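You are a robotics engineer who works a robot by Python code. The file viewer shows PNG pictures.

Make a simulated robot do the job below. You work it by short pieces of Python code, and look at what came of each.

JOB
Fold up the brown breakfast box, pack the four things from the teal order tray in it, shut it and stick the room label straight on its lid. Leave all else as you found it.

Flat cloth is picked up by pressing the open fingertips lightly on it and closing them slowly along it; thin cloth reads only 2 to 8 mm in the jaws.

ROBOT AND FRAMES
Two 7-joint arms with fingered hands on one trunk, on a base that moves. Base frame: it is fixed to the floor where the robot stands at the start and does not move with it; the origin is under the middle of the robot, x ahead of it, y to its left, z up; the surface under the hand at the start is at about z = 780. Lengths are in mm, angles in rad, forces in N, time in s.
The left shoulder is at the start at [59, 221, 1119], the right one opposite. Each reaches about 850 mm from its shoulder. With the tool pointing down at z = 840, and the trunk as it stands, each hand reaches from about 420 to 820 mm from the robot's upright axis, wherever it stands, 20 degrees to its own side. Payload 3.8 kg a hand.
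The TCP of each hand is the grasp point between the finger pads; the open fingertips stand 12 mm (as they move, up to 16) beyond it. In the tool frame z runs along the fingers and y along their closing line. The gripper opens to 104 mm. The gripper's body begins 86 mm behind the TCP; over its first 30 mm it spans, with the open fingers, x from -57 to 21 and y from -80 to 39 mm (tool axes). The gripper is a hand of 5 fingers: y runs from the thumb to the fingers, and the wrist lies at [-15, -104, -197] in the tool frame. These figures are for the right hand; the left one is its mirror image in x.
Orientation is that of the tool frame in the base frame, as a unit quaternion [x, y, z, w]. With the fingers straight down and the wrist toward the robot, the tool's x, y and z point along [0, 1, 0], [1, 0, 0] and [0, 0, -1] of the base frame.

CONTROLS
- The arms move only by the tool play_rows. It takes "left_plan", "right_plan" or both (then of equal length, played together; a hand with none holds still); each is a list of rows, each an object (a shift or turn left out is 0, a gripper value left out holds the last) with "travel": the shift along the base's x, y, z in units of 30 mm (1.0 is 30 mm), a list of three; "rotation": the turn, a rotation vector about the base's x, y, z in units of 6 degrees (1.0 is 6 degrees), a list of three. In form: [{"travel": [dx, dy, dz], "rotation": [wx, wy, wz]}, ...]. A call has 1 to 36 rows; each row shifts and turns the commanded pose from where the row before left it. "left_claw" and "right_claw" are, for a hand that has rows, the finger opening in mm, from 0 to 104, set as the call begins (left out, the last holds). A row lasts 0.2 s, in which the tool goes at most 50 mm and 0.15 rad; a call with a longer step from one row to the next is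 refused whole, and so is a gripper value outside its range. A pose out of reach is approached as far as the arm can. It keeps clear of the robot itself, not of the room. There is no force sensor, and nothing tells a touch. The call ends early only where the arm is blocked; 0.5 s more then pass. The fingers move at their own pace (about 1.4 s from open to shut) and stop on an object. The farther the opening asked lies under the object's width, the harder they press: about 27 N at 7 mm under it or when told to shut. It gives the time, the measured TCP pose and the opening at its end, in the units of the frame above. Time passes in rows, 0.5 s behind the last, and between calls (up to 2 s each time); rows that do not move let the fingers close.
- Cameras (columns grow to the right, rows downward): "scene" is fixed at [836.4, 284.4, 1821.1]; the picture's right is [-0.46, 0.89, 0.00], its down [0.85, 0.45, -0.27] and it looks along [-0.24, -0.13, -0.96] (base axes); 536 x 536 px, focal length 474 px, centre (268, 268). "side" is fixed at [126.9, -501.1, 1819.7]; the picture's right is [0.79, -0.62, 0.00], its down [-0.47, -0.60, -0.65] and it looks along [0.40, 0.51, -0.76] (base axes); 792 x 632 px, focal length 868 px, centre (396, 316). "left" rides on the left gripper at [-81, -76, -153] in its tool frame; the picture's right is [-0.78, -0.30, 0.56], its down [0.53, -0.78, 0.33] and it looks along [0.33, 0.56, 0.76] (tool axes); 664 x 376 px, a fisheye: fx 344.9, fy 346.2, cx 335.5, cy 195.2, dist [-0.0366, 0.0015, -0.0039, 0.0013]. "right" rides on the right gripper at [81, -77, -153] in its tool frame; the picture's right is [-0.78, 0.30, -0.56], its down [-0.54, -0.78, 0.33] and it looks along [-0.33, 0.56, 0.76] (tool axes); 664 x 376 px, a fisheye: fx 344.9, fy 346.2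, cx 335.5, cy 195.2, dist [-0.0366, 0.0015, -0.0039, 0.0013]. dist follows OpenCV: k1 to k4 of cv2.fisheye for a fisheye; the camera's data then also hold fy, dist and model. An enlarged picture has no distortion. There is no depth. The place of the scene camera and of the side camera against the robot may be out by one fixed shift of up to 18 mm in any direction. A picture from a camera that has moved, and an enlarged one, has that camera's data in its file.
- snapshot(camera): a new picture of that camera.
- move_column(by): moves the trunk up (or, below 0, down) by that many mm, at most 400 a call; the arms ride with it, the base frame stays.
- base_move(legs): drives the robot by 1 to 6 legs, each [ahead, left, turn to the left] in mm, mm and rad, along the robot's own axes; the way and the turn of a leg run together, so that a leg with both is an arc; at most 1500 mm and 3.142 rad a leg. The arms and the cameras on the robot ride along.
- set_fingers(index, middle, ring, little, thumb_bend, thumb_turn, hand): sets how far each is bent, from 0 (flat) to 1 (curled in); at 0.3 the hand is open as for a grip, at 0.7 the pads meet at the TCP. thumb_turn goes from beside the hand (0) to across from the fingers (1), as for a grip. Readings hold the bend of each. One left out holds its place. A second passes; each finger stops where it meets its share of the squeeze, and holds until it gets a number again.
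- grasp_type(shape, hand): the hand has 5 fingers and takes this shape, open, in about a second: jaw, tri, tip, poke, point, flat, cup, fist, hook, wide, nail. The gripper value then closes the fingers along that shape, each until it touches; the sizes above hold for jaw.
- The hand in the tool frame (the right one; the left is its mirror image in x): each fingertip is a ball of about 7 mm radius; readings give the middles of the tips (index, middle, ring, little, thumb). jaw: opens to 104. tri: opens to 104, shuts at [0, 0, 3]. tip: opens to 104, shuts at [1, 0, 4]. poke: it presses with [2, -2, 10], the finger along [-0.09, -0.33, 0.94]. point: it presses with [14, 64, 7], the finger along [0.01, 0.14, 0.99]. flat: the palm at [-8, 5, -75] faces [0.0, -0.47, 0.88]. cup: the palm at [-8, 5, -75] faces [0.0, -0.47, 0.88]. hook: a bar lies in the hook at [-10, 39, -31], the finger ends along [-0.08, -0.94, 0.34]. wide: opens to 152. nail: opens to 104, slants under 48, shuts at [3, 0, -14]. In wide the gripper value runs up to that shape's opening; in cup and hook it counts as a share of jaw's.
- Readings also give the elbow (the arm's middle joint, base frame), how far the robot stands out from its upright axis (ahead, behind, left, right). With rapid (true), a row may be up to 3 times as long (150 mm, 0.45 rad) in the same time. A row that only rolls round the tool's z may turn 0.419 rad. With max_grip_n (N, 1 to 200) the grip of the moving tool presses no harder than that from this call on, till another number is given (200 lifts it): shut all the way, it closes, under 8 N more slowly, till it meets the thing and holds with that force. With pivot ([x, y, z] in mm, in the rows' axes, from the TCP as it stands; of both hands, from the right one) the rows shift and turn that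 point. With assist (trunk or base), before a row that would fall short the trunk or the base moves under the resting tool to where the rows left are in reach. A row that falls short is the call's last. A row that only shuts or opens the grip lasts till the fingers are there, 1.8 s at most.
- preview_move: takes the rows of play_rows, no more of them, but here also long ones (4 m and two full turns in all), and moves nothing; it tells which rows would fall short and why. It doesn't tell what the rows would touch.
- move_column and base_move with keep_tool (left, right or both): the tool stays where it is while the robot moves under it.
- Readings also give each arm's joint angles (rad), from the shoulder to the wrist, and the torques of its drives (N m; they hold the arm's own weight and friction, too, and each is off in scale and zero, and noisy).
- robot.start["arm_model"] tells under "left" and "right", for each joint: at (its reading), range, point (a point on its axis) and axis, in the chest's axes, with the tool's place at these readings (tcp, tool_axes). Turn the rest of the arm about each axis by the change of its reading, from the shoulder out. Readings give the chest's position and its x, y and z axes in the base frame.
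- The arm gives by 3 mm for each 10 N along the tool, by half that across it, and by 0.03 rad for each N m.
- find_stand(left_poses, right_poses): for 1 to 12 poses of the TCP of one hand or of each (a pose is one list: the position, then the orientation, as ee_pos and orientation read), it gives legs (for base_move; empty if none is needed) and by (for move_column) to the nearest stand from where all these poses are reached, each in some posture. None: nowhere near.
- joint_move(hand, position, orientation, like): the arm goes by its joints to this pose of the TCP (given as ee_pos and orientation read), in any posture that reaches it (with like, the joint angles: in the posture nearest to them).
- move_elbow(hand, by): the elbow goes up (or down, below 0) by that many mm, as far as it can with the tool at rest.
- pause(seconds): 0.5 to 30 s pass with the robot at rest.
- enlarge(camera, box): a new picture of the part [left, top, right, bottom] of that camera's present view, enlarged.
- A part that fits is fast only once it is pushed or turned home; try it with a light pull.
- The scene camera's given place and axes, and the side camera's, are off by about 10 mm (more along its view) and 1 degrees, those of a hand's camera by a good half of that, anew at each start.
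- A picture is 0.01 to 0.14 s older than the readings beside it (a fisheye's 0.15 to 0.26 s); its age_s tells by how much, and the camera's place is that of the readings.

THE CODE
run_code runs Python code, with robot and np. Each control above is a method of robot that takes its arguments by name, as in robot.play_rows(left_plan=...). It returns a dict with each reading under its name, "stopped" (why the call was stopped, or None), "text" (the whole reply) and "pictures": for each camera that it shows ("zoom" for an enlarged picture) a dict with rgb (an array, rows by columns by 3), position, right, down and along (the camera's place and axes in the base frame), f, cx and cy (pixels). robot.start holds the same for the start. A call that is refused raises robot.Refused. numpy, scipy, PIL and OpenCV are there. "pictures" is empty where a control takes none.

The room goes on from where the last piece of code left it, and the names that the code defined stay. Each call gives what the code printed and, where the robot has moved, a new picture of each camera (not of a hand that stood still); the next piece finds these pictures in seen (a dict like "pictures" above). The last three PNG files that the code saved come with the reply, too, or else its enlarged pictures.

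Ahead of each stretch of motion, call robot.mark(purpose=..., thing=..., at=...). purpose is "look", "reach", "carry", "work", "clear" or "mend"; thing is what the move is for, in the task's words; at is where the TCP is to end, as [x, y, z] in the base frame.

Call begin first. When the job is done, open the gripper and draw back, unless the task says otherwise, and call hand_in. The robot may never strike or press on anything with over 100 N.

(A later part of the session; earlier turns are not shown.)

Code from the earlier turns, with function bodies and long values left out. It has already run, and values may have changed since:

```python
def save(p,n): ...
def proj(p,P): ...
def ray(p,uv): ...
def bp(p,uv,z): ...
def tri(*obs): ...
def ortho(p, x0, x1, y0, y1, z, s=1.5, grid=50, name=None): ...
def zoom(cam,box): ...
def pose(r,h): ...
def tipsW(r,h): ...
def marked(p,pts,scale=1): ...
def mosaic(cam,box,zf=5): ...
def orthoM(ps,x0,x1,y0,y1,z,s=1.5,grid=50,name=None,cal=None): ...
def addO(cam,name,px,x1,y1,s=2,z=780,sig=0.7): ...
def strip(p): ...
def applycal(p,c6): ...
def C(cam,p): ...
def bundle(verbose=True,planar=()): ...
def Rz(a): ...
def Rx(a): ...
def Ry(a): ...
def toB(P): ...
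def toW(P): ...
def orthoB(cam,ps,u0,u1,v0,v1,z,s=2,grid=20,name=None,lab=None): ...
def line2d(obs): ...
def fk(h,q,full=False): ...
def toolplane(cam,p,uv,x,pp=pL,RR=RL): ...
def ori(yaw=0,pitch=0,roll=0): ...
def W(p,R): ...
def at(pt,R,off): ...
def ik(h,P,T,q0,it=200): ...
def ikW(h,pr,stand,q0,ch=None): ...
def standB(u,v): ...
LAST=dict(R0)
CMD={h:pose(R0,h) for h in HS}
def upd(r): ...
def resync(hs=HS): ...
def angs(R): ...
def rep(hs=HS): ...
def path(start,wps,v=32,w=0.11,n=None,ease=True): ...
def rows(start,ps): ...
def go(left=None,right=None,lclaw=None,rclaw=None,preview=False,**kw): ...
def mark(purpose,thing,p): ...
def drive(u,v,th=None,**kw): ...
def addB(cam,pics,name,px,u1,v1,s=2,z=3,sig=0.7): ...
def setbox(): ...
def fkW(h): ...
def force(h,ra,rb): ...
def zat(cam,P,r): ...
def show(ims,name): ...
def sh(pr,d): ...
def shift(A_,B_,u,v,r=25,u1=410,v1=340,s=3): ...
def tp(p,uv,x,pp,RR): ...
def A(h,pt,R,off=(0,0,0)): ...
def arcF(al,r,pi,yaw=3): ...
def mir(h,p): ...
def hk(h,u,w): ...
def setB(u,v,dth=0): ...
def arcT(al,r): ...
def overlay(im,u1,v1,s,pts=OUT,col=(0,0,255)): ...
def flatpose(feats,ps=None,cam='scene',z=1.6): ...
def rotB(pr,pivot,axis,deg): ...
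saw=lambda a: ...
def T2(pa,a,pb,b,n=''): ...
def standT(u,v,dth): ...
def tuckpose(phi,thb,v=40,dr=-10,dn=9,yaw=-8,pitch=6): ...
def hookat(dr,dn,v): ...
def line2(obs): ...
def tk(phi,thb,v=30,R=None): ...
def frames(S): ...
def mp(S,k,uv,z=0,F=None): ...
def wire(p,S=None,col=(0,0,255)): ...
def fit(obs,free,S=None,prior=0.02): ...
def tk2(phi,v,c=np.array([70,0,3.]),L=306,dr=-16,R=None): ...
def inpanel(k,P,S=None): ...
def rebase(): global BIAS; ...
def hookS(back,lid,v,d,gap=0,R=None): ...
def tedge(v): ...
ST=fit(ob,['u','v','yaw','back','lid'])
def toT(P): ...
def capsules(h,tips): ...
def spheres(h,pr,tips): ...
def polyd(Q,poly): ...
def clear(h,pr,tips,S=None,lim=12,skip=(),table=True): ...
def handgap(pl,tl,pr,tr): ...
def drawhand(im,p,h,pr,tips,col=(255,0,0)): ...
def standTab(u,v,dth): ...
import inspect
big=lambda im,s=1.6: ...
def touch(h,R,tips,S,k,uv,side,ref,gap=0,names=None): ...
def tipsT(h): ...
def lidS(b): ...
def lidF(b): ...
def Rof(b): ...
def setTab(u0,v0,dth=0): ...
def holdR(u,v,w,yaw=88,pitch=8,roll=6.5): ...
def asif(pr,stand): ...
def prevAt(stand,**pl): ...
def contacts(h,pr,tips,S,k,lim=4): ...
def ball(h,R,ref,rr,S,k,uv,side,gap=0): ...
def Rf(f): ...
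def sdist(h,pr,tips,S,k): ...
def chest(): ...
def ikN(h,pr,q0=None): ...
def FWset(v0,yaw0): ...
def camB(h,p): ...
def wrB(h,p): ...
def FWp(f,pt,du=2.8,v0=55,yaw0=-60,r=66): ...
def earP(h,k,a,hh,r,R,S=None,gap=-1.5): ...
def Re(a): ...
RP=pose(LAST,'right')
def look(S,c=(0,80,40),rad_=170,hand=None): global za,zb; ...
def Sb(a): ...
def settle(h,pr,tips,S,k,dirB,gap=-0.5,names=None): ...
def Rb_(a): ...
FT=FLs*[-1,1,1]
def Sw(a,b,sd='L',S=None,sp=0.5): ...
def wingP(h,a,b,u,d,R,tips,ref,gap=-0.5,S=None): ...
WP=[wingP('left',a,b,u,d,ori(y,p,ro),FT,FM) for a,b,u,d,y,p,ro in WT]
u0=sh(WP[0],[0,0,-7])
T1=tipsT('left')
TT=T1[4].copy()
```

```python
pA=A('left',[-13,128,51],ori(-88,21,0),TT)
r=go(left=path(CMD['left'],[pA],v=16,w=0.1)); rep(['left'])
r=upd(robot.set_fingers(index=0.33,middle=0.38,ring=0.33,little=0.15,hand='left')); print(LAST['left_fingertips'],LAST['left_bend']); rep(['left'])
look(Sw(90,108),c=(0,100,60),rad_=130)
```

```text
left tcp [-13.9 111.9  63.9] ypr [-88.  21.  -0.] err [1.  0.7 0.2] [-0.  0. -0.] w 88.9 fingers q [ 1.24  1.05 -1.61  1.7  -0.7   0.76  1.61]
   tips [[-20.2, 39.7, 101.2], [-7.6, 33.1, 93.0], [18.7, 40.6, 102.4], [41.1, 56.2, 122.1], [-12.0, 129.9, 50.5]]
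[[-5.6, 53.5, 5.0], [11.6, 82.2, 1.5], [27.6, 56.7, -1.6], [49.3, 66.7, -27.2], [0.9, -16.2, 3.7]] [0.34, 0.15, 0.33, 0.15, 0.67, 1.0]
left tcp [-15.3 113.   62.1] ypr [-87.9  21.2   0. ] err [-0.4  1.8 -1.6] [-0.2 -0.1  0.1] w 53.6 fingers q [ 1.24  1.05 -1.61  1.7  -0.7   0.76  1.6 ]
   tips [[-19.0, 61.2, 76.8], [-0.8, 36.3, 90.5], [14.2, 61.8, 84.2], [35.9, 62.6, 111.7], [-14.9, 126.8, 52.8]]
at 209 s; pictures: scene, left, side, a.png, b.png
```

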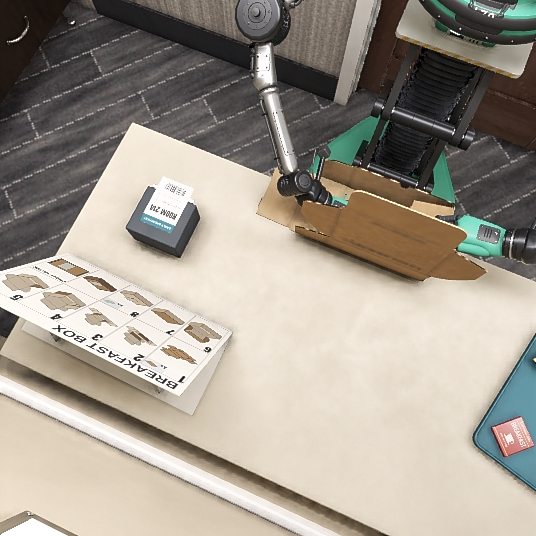

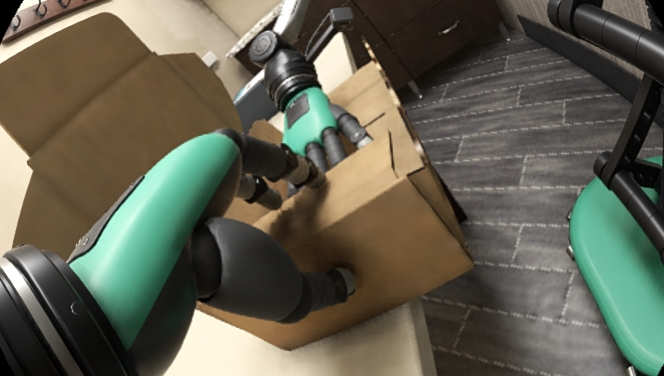

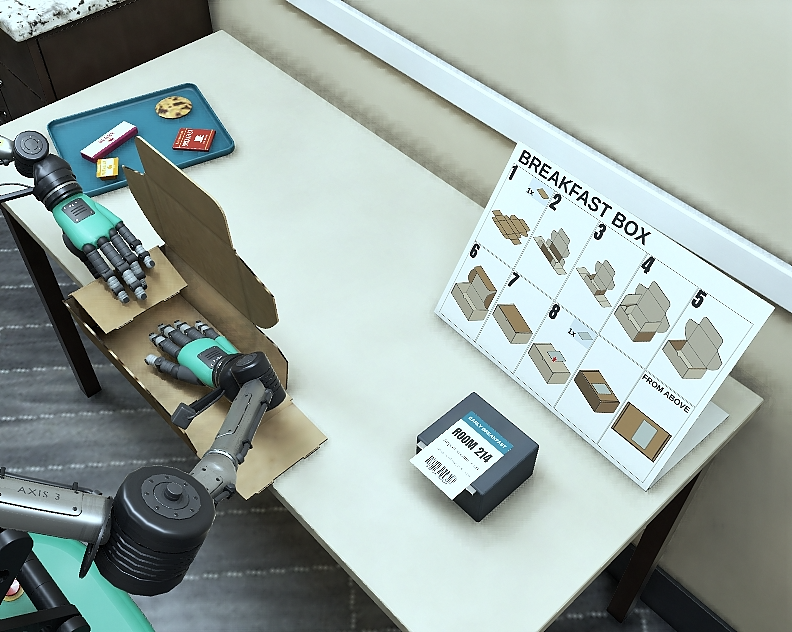

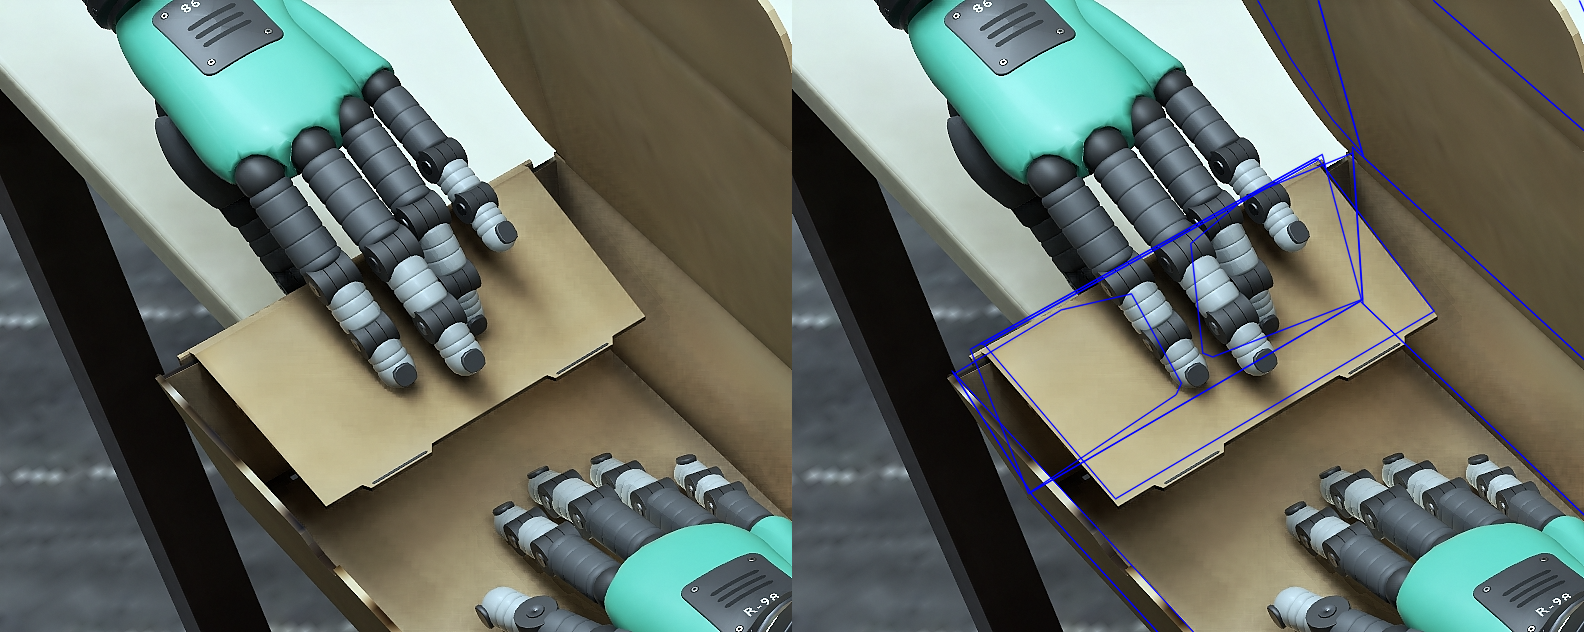

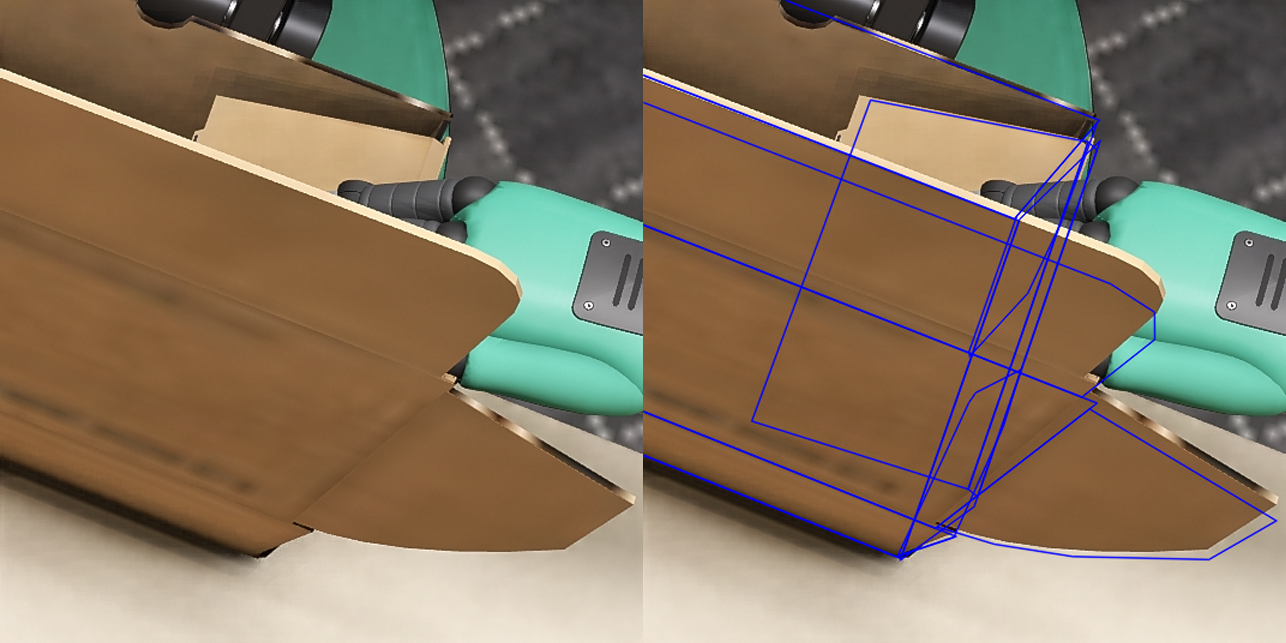

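```python
TT=np.array([1.5,-17.5,4.5])
pC=A('left',[-13,127.5,46],ori(-88,2,0),TT)
T1=tipsT('left'); print(toB(pC[0]+T1@pC[1].T).round(0).tolist(),clear('left',pC,T1,Sw(90,128),lim=10),handgap(pC,T1,RP,tipsT('right')))
r=go(left=path(CMD['left'],[pC],v=14,w=0.08)); rep(['left']); print(LAST['left_fingertips'],LAST['left_bend'])
look(Sw(90,130),c=(0,100,50),rad_=120)
```

```text
[[-18.0, 56.0, 48.0], [1.0, 28.0, 52.0], [16.0, 55.0, 55.0], [38.0, 46.0, 81.0], [-14.0, 126.0, 47.0]] {'inL:i3': -5, 'sideL:t3': -1, 'inL:r3': 1, 'efL:t3': 3, 'inL:i2': 3, 'sideL:t2': 8, 'sideL:t1': 10, 'stripL:t1': 10} (19, 'm3', 'i2')
left tcp [-14.3 114.9  49.3] ypr [-87.8   2.1   0.2] err [-0.4  4.8 -1.8] [-0.1 -0.2  0.2] w 48.9 fingers q [ 1.49  0.96 -1.83  1.77 -1.14  0.73  2.11]
   tips [[-19.5, 56.4, 47.9], [0.5, 33.2, 50.8], [15.0, 60.7, 51.8], [36.1, 49.4, 79.6], [-17.5, 120.2, 47.5]]
[[-7.5, 58.2, 3.5], [11.6, 82.2, 1.5], [27.2, 55.4, -0.4], [47.9, 68.5, -27.6], [-3.0, -5.5, 1.6]] [0.32, 0.15, 0.32, 0.15, 0.72, 0.99]
at 211 s; pictures: scene, left, side, a.png, b.png
```

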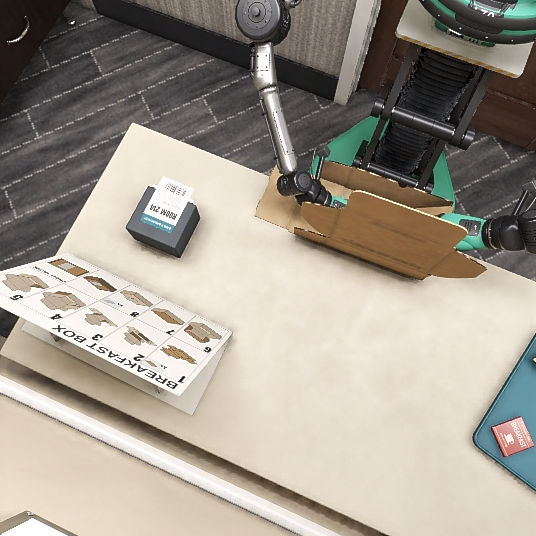

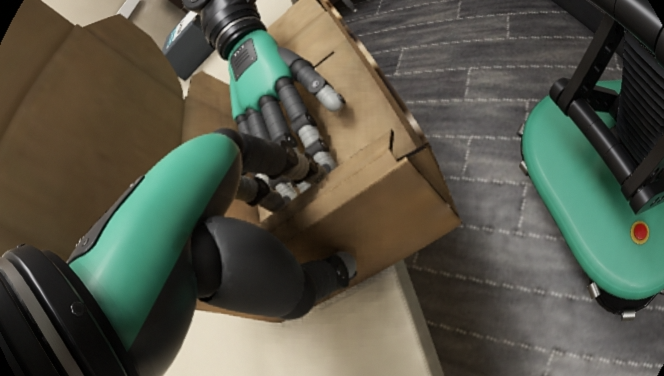

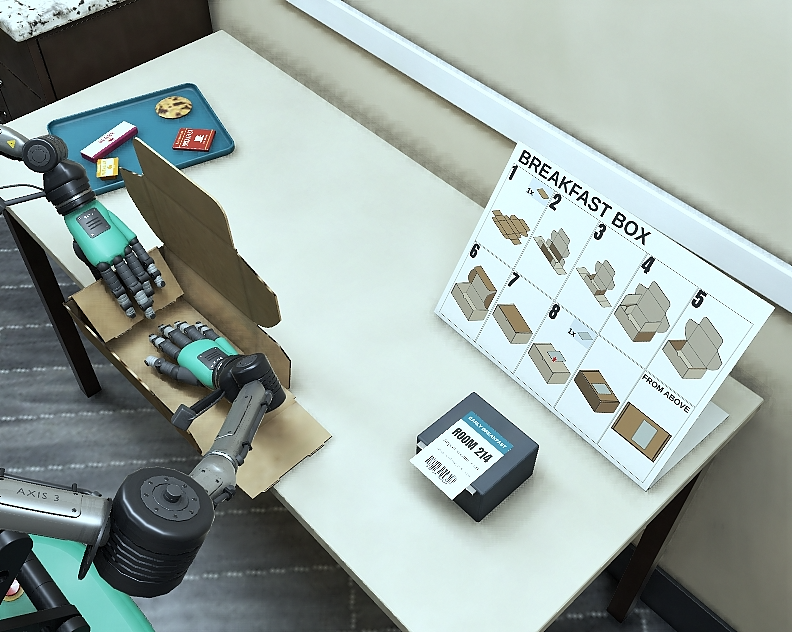

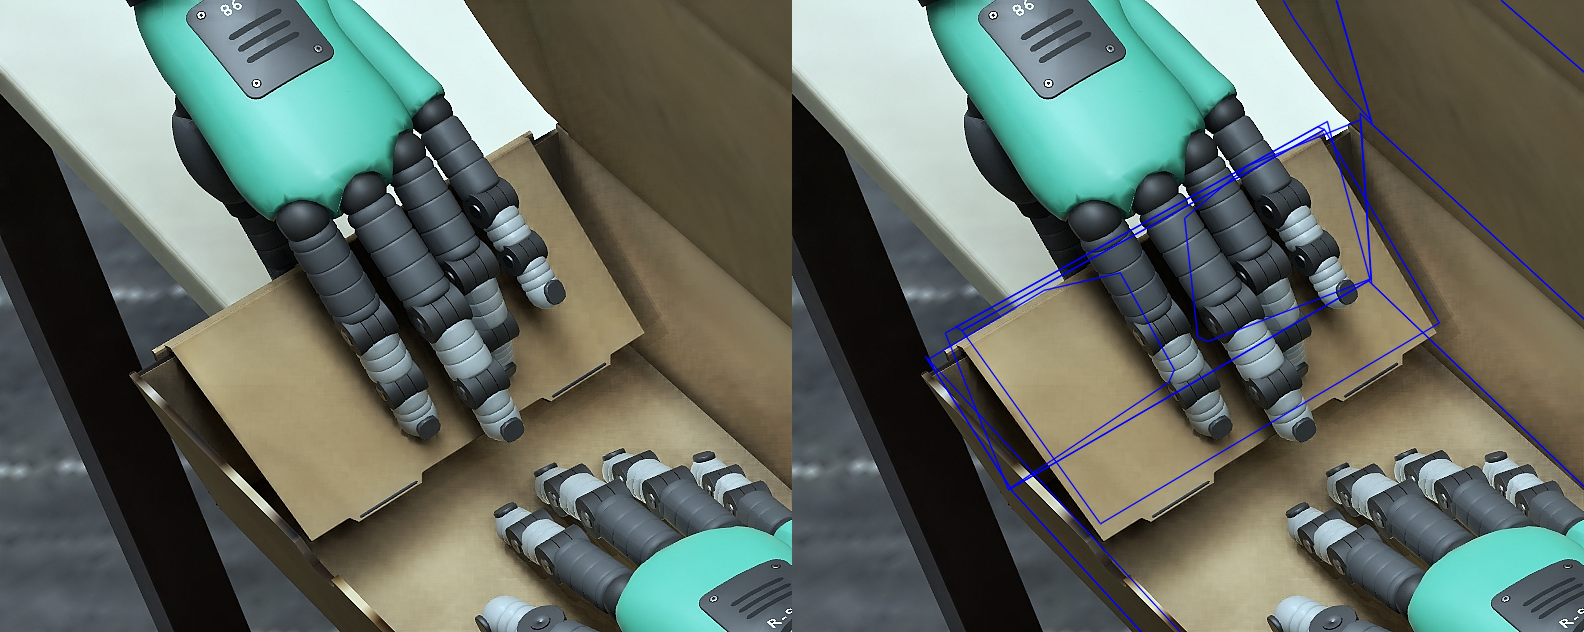

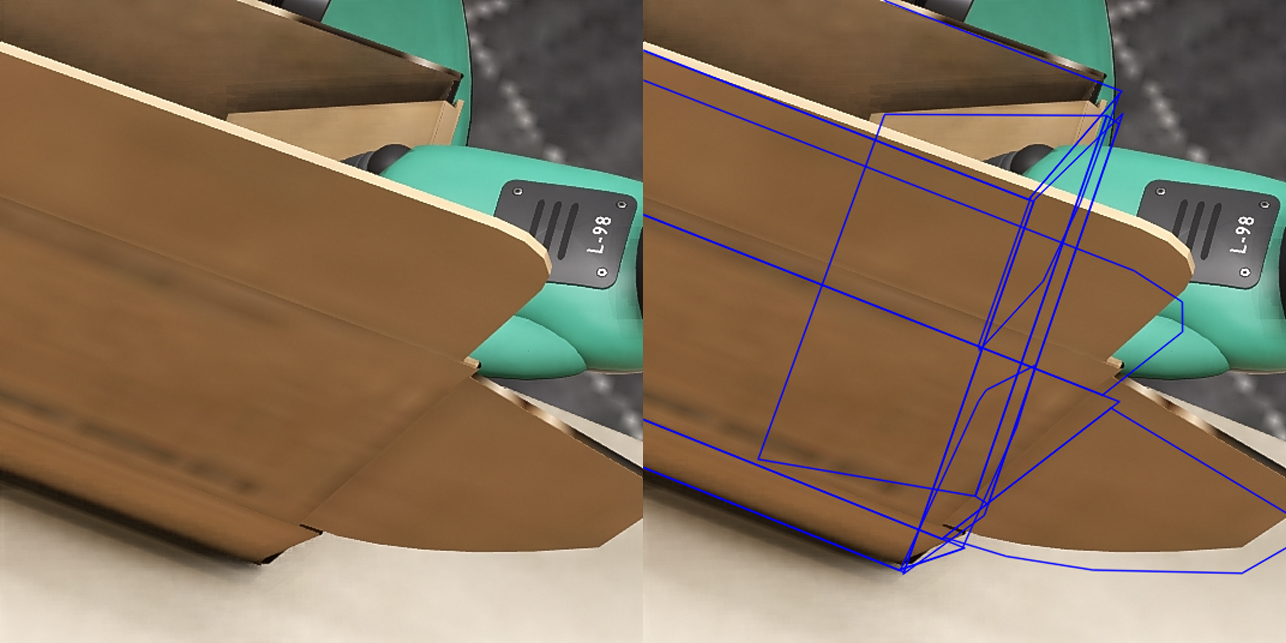

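```python
r=upd(robot.set_fingers(index=0.76,middle=0.76,ring=0.76,little=0.5,hand='left')); print(LAST['left_fingertips'],LAST['left_bend']); rep()
look(Sw(90,175,S=dict(ST,v=-4)),c=(0,100,45),rad_=110)
```

```text
[[-6.8, 51.8, 3.9], [12.2, 33.9, 10.6], [34.0, 27.9, 0.8], [46.4, 41.5, -12.3], [-6.9, -16.1, 4.2]] [0.36, 0.46, 0.54, 0.45, 0.66, 0.97]
left tcp [-12.5 109.4  48.4] ypr [-88.2   2.1   0.3] err [ 1.4 -0.8 -2.7] [-0.  -0.4 -0.2] w 52.4 fingers q [ 1.49  0.95 -1.83  1.77 -1.14  0.73  2.1 ]
   tips [[-17.6, 57.3, 46.3], [0.9, 75.5, 39.1], [22.4, 82.5, 48.8], [35.1, 69.8, 62.5], [-19.8, 125.1, 43.6]]
right tcp [ -4.3 -61.7 -42.1] ypr [88.1 17.   5.3] err [4.2 3.  8.7] [ 3.1 -1.1 -0.3] w 0.0 flat q [ 1.01  0.7  -1.49  1.35  2.25 -0.78 -1.46]
   tips [[-7.9, 23.2, 10.2], [14.9, 34.8, 7.4], [36.5, 23.3, 7.5], [58.3, -2.0, 8.8], [-37.2, -21.1, 22.7]]
at 213 s; pictures: scene, side, a.png, b.png
```

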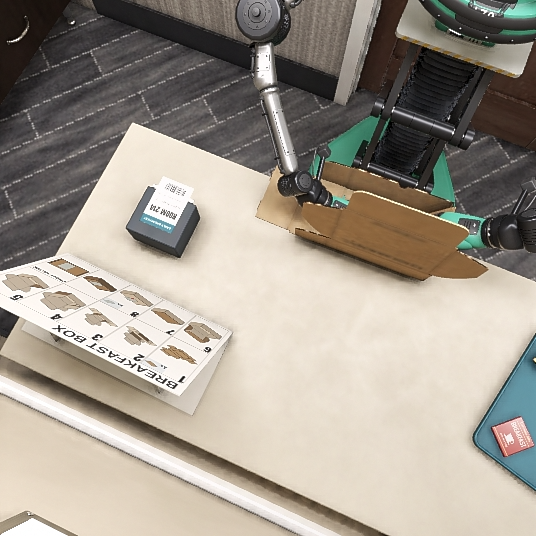

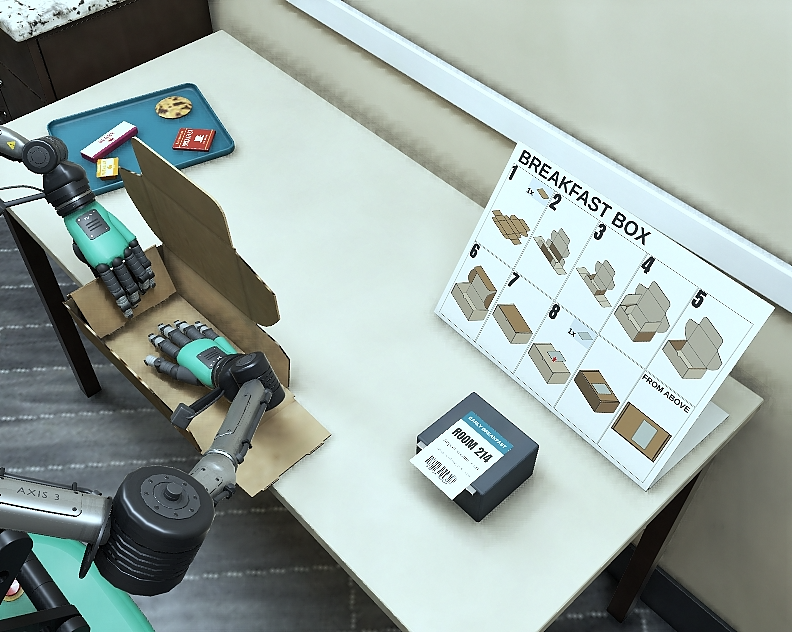

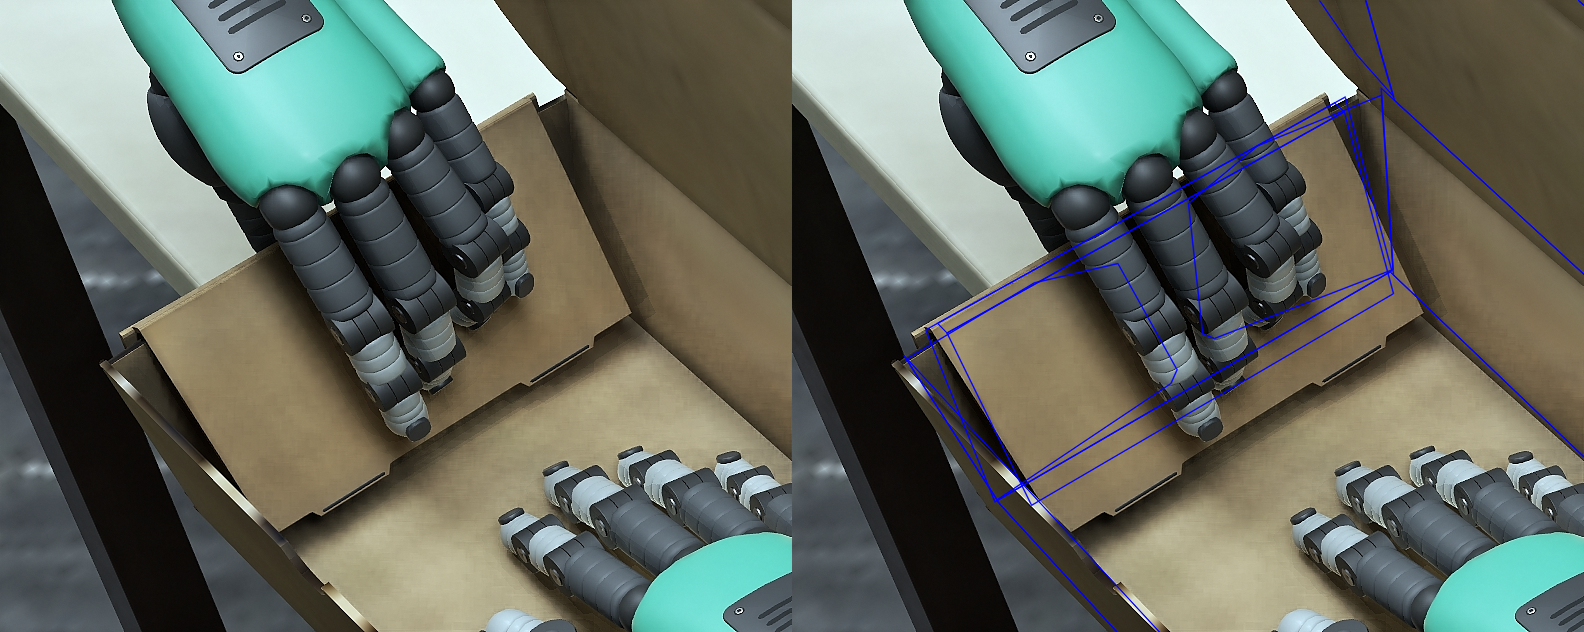

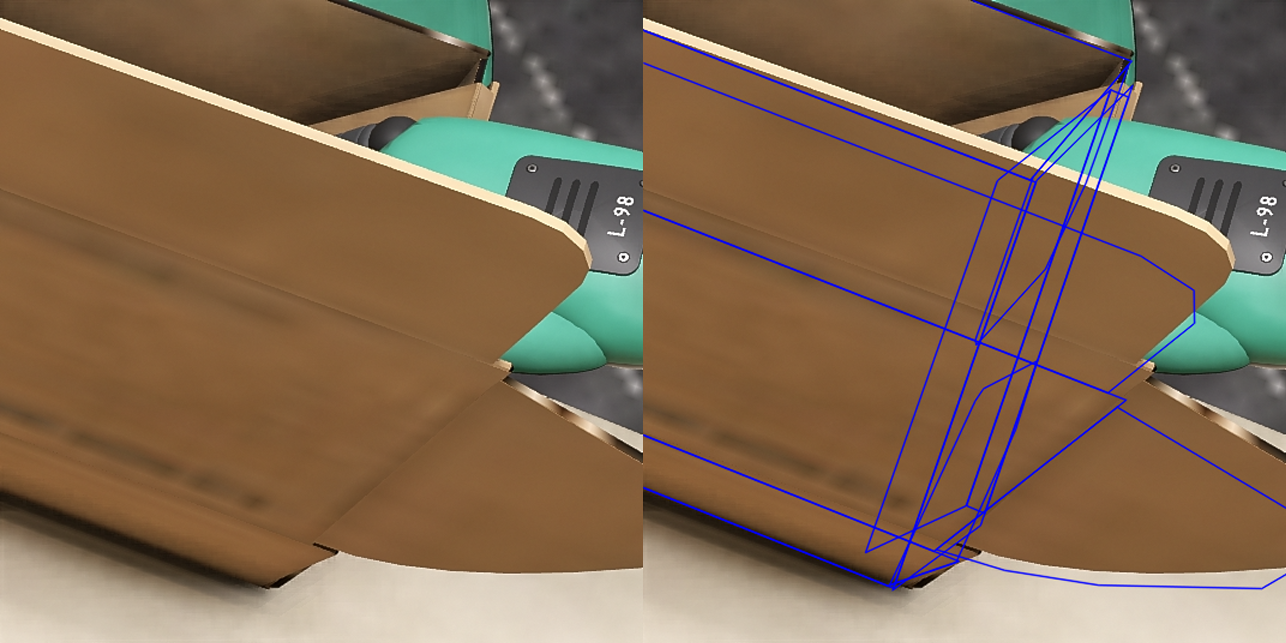

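```python
r=upd(robot.pause(seconds=1.0)); print(LAST['left_fingertips'],LAST['left_bend']); rep(['left'])
za=zat('side',toW([0,100,35]),95); zl=zat('left',toW([-70,115,50]),60); zr=zat('right',toW([0,110,30]),100)
show([za],'a.png'); show([zl,zr],'b.png')
```

```text
[[-6.8, 51.8, 3.9], [13.2, 33.6, 11.4], [34.1, 29.5, 0.5], [46.1, 36.4, -12.2], [6.0, -9.7, 4.0]] [0.36, 0.46, 0.53, 0.49, 0.74, 1.0]
left tcp [-16.6 113.6  48.6] ypr [-87.8   2.1   0.3] err [-2.8  3.5 -2.5] [-0.  -0.3  0.2] w 48.5 fingers q [ 1.49  0.96 -1.83  1.78 -1.15  0.73  2.11]
   tips [[-21.4, 61.5, 46.5], [-2.1, 80.2, 38.5], [18.6, 85.5, 49.4], [30.7, 79.5, 62.4], [-11.0, 123.4, 44.3]]
at 214 s; pictures: scene, side, a.png, b.png
```

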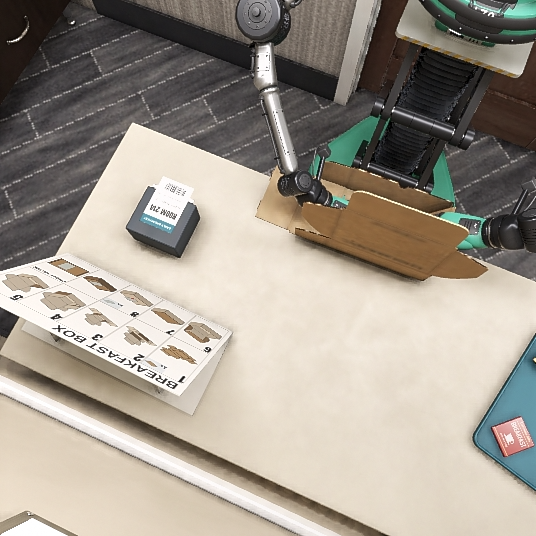

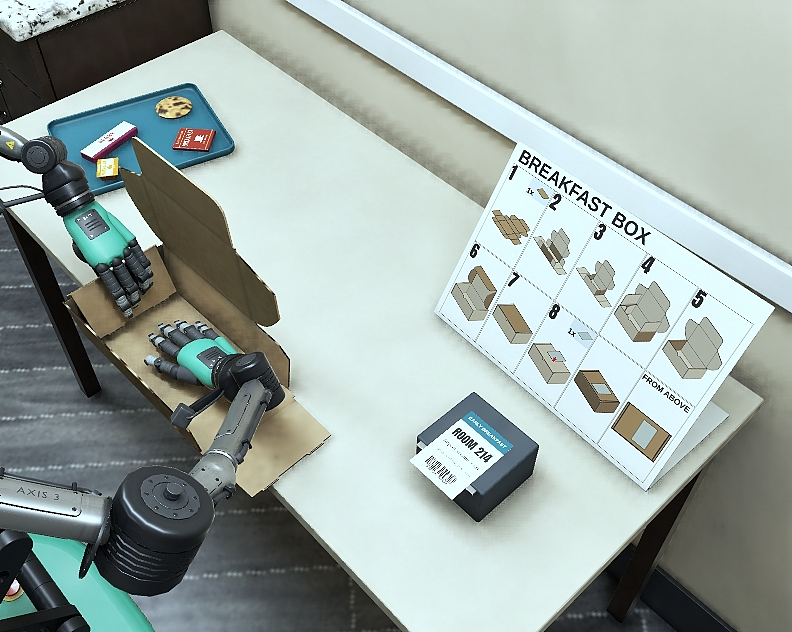

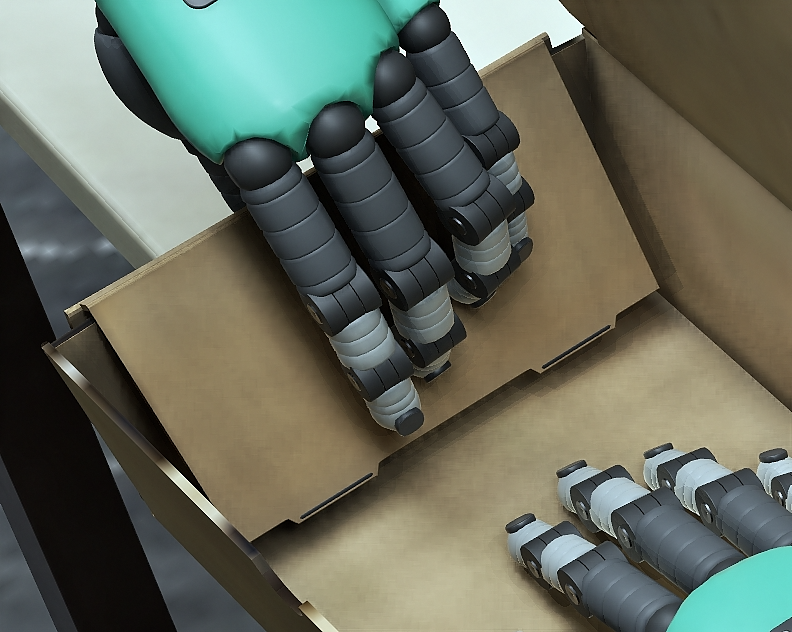

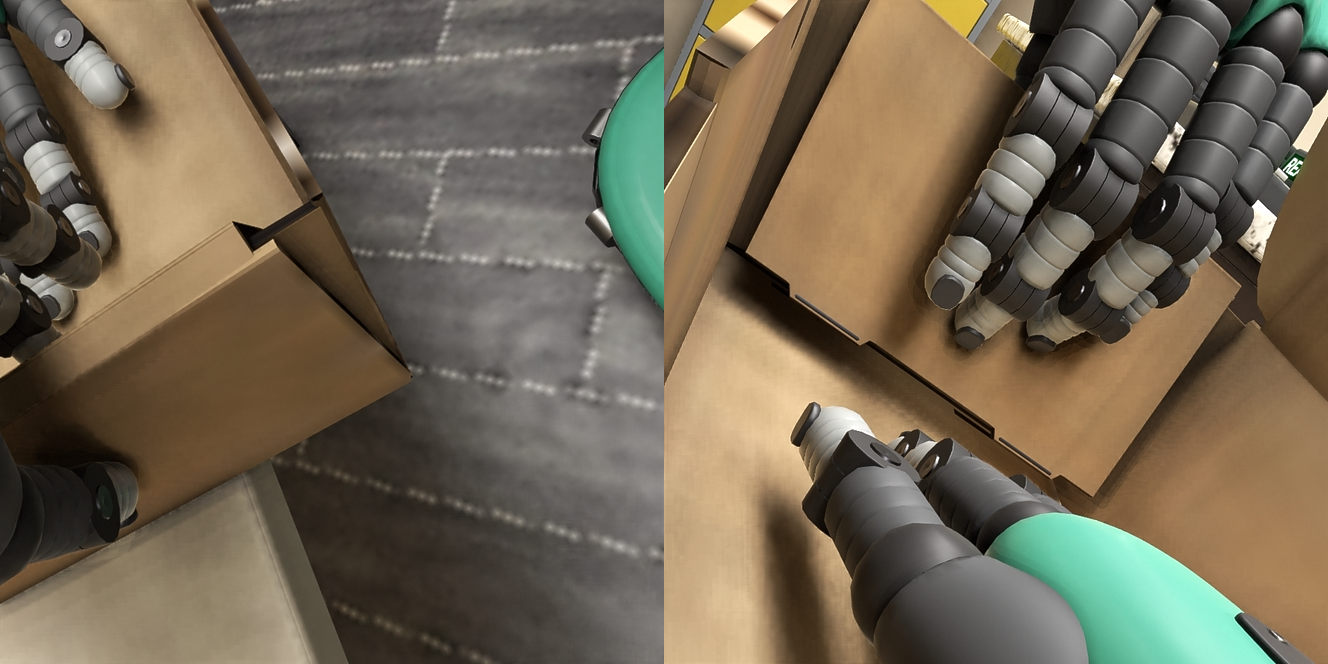

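```python
r=go(left=path(CMD['left'],[sh(CMD['left'],[-2,4,-8])],n=3),max_grip_n=200); print(LAST['left_fingertips'],LAST['left_bend'])
r=upd(robot.set_fingers(index=0.78,middle=0.78,ring=0.78,little=0.7,hand='left')); print(LAST['left_fingertips'],LAST['left_bend']); rep(['left'])
za=zat('side',toW([0,100,35]),95); zl=zat('left',toW([-70,115,50]),60); zr=zat('right',toW([0,110,30]),100)
show([za],'a.png'); show([zl,zr],'b.png')
```

```text
[[-6.8, 51.8, 3.9], [13.1, 30.1, 11.3], [33.8, 25.2, 0.1], [46.0, 33.9, -12.2], [-1.6, -13.0, 4.6]] [0.36, 0.49, 0.56, 0.5, 0.69, 1.0]
[[-8.3, 26.3, 5.2], [10.9, 27.8, 8.1], [27.4, 25.5, 4.1], [44.6, 16.9, -10.4], [2.2, -13.4, 3.5]] [0.55, 0.51, 0.55, 0.63, 0.67, 1.0]
left tcp [-14.4 110.3  46. ] ypr [-88.7   2.    0.9] err [ 1.5 -3.8  2.9] [ 0.1 -0.9 -0.7] w 25.6 fingers q [ 1.48  0.95 -1.83  1.77 -1.15  0.72  2.08]
   tips [[-22.0, 83.7, 41.6], [-2.7, 82.5, 39.1], [13.6, 85.3, 43.2], [30.4, 94.8, 57.7], [-12.4, 123.6, 42.1]]
at 217 s; pictures: scene, left, side, a.png, b.png
```

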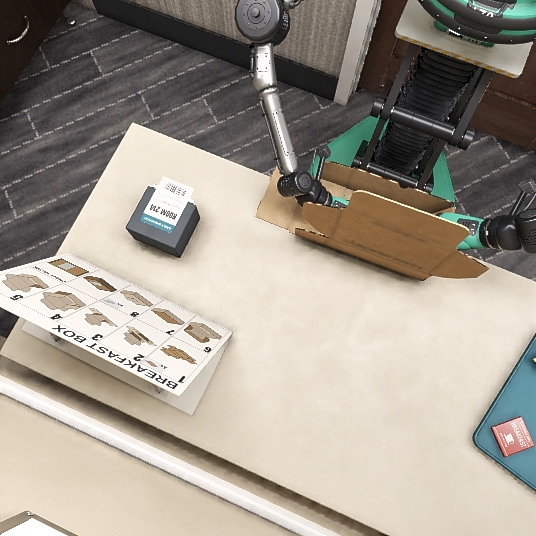

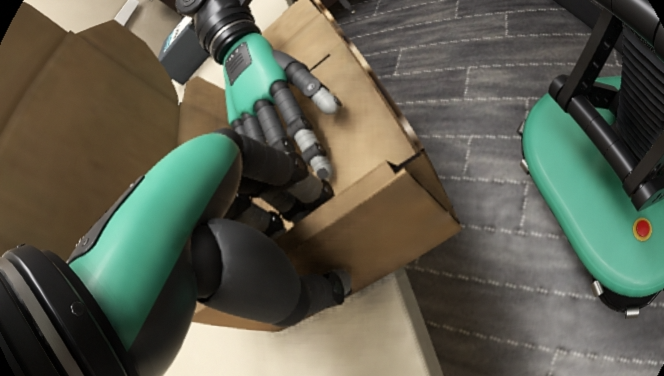

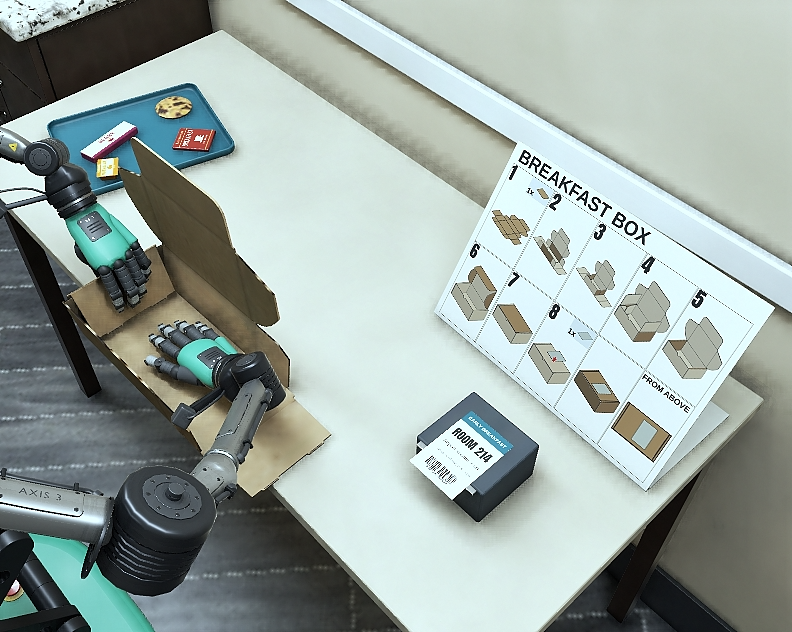

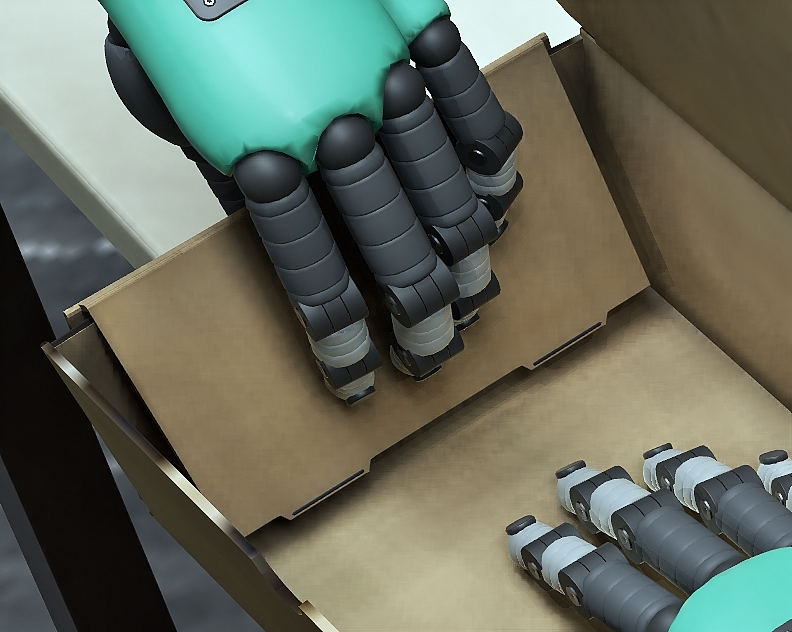

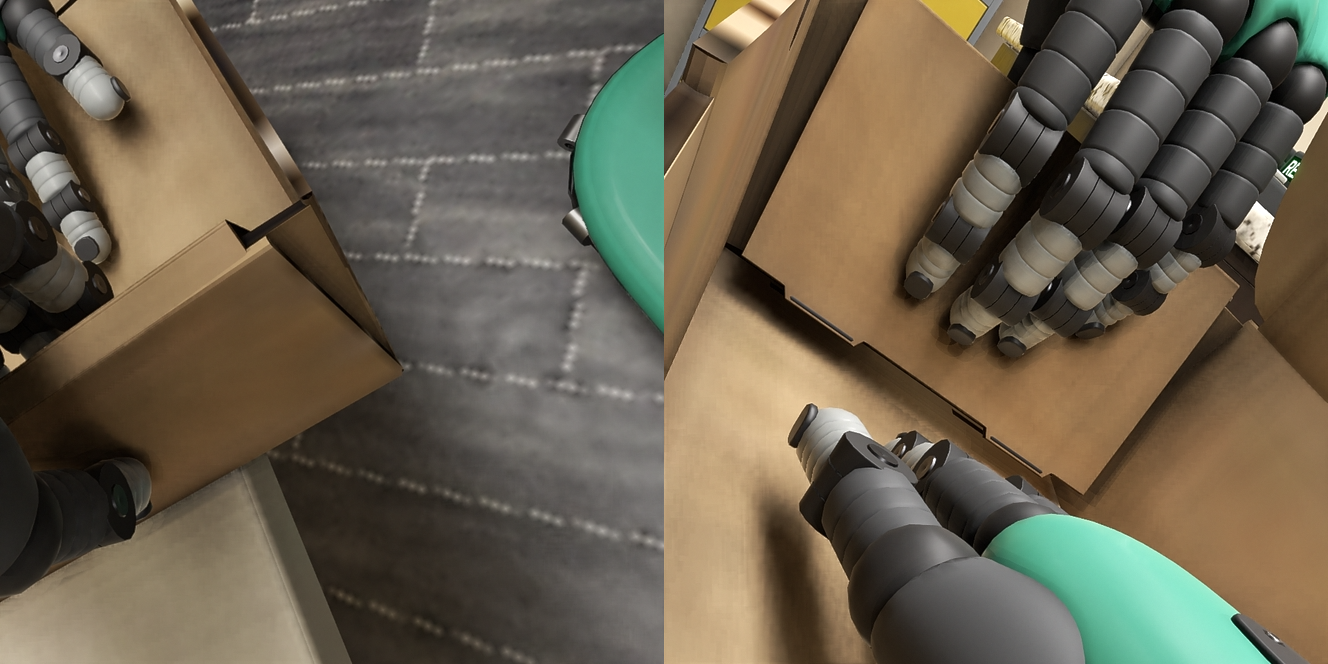

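```python
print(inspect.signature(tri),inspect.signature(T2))
def T3(*o):
    Am=np.zeros((3,3));b=np.zeros(3);L=[]
    for p,uv in o:
        c,d=ray(p,uv); M_=np.eye(3)-np.outer(d,d); Am+=M_; b+=M_@c; L.append((c,M_))
    X=np.linalg.solve(Am,b); return toB(X).round(1),round(float(max(np.linalg.norm(M_@(X-c)) for c,M_ in L)),1)
print('tip front',T3((za,(243,537)),(zr,(80,257))),'tip back',T3((za,(651,286)),(zr,(419,493))))
print('tabs',T3((za,(294,518)),(zr,(123,298))),T3((za,(369,470)),(zr,(189,345))),T3((za,(533,368)),(zr,(323,441))),T3((za,(606,323)),(zr,(380,477))))
print('wall top',T3((za,(65,311)),(zl,(265,237))),'flap root',T3((za,(88,308)),(zl,(228,221))),'front wall top',T3((za,(44,344)),(zl,(310,196))))
z1=zat('side',toW([-78,112,84]),22); z2=zat('side',toW([76,112,84]),22); z3=zat('left',toW([-78,112,82]),22); z4=zat('right',toW([-76,105,60]),45)
show([z1,z2],'a.png'); show([z3,z4],'b.png')
```

```text
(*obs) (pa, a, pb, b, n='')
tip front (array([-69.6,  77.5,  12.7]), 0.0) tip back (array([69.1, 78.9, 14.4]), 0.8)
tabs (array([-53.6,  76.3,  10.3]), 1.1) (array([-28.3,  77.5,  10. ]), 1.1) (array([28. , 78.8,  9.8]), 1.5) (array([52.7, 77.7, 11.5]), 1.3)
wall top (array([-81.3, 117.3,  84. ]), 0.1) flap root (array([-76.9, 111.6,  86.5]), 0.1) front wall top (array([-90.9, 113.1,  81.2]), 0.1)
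at 217 s; pictures: a.png, b.png
```

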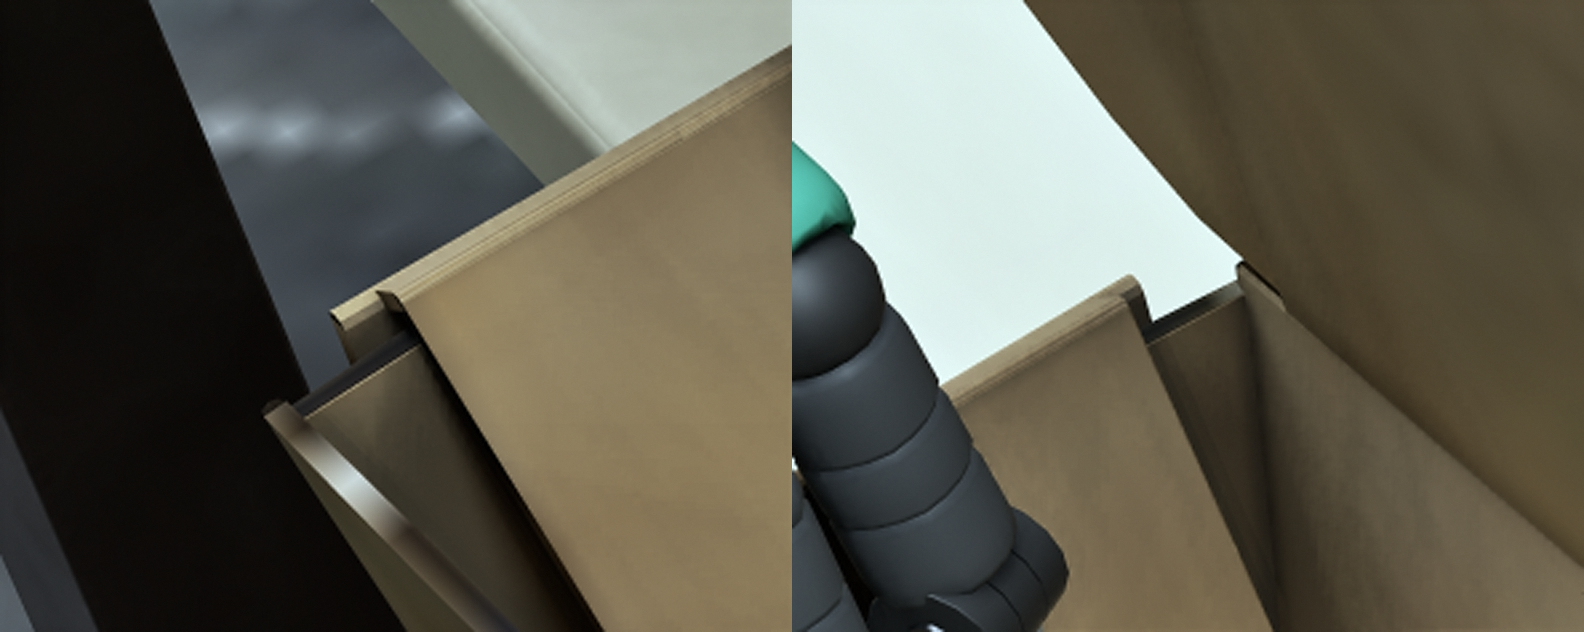

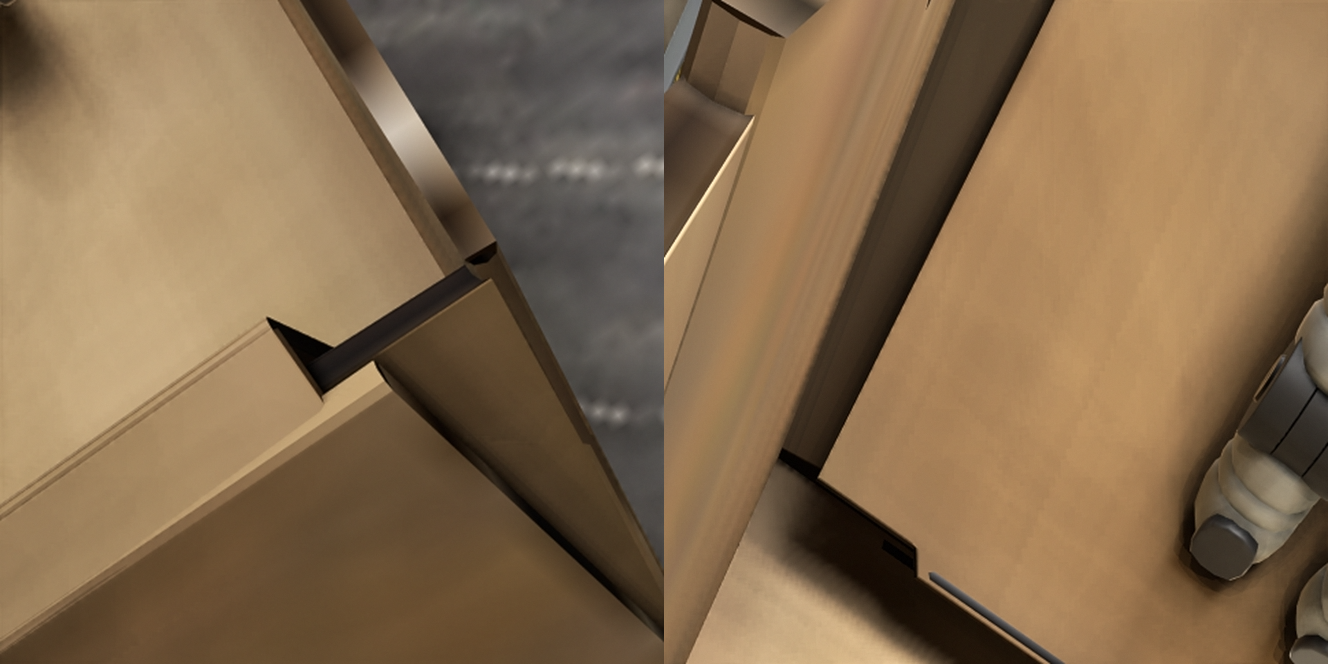

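```python
r=upd(robot.set_fingers(index=0.8,middle=0.8,ring=0.8,little=0.8,hand='left')); print(LAST['left_fingertips'],LAST['left_bend']); rep(['left']); print(LAST['left_joint torques'])
za=zat('side',toW([0,100,35]),95); zr=zat('right',toW([0,110,30]),100)
show([za,zr],'a.png')
```

```text
[[-6.9, 22.9, 7.0], [12.1, 22.1, 4.6], [28.5, 21.3, 3.1], [43.9, 13.9, -12.1], [1.2, -14.3, 4.8]] [0.55, 0.58, 0.58, 0.66, 0.71, 1.0]
left tcp [-14.5 110.3  47.1] ypr [-89.    2.    0.6] err [ 1.4 -3.8  4. ] [ 0.1 -0.6 -1. ] w 23.9 fingers q [ 1.48  0.95 -1.83  1.77 -1.14  0.74  2.08]
   tips [[-20.9, 87.1, 40.8], [-2.0, 88.3, 43.4], [14.4, 89.4, 45.0], [29.5, 97.6, 60.1], [-13.5, 124.5, 41.8]]
[9.75, 5.33, 3.14, -2.96, -0.67, 0.71, 0.36]
at 218 s; pictures: scene, side, a.png
```

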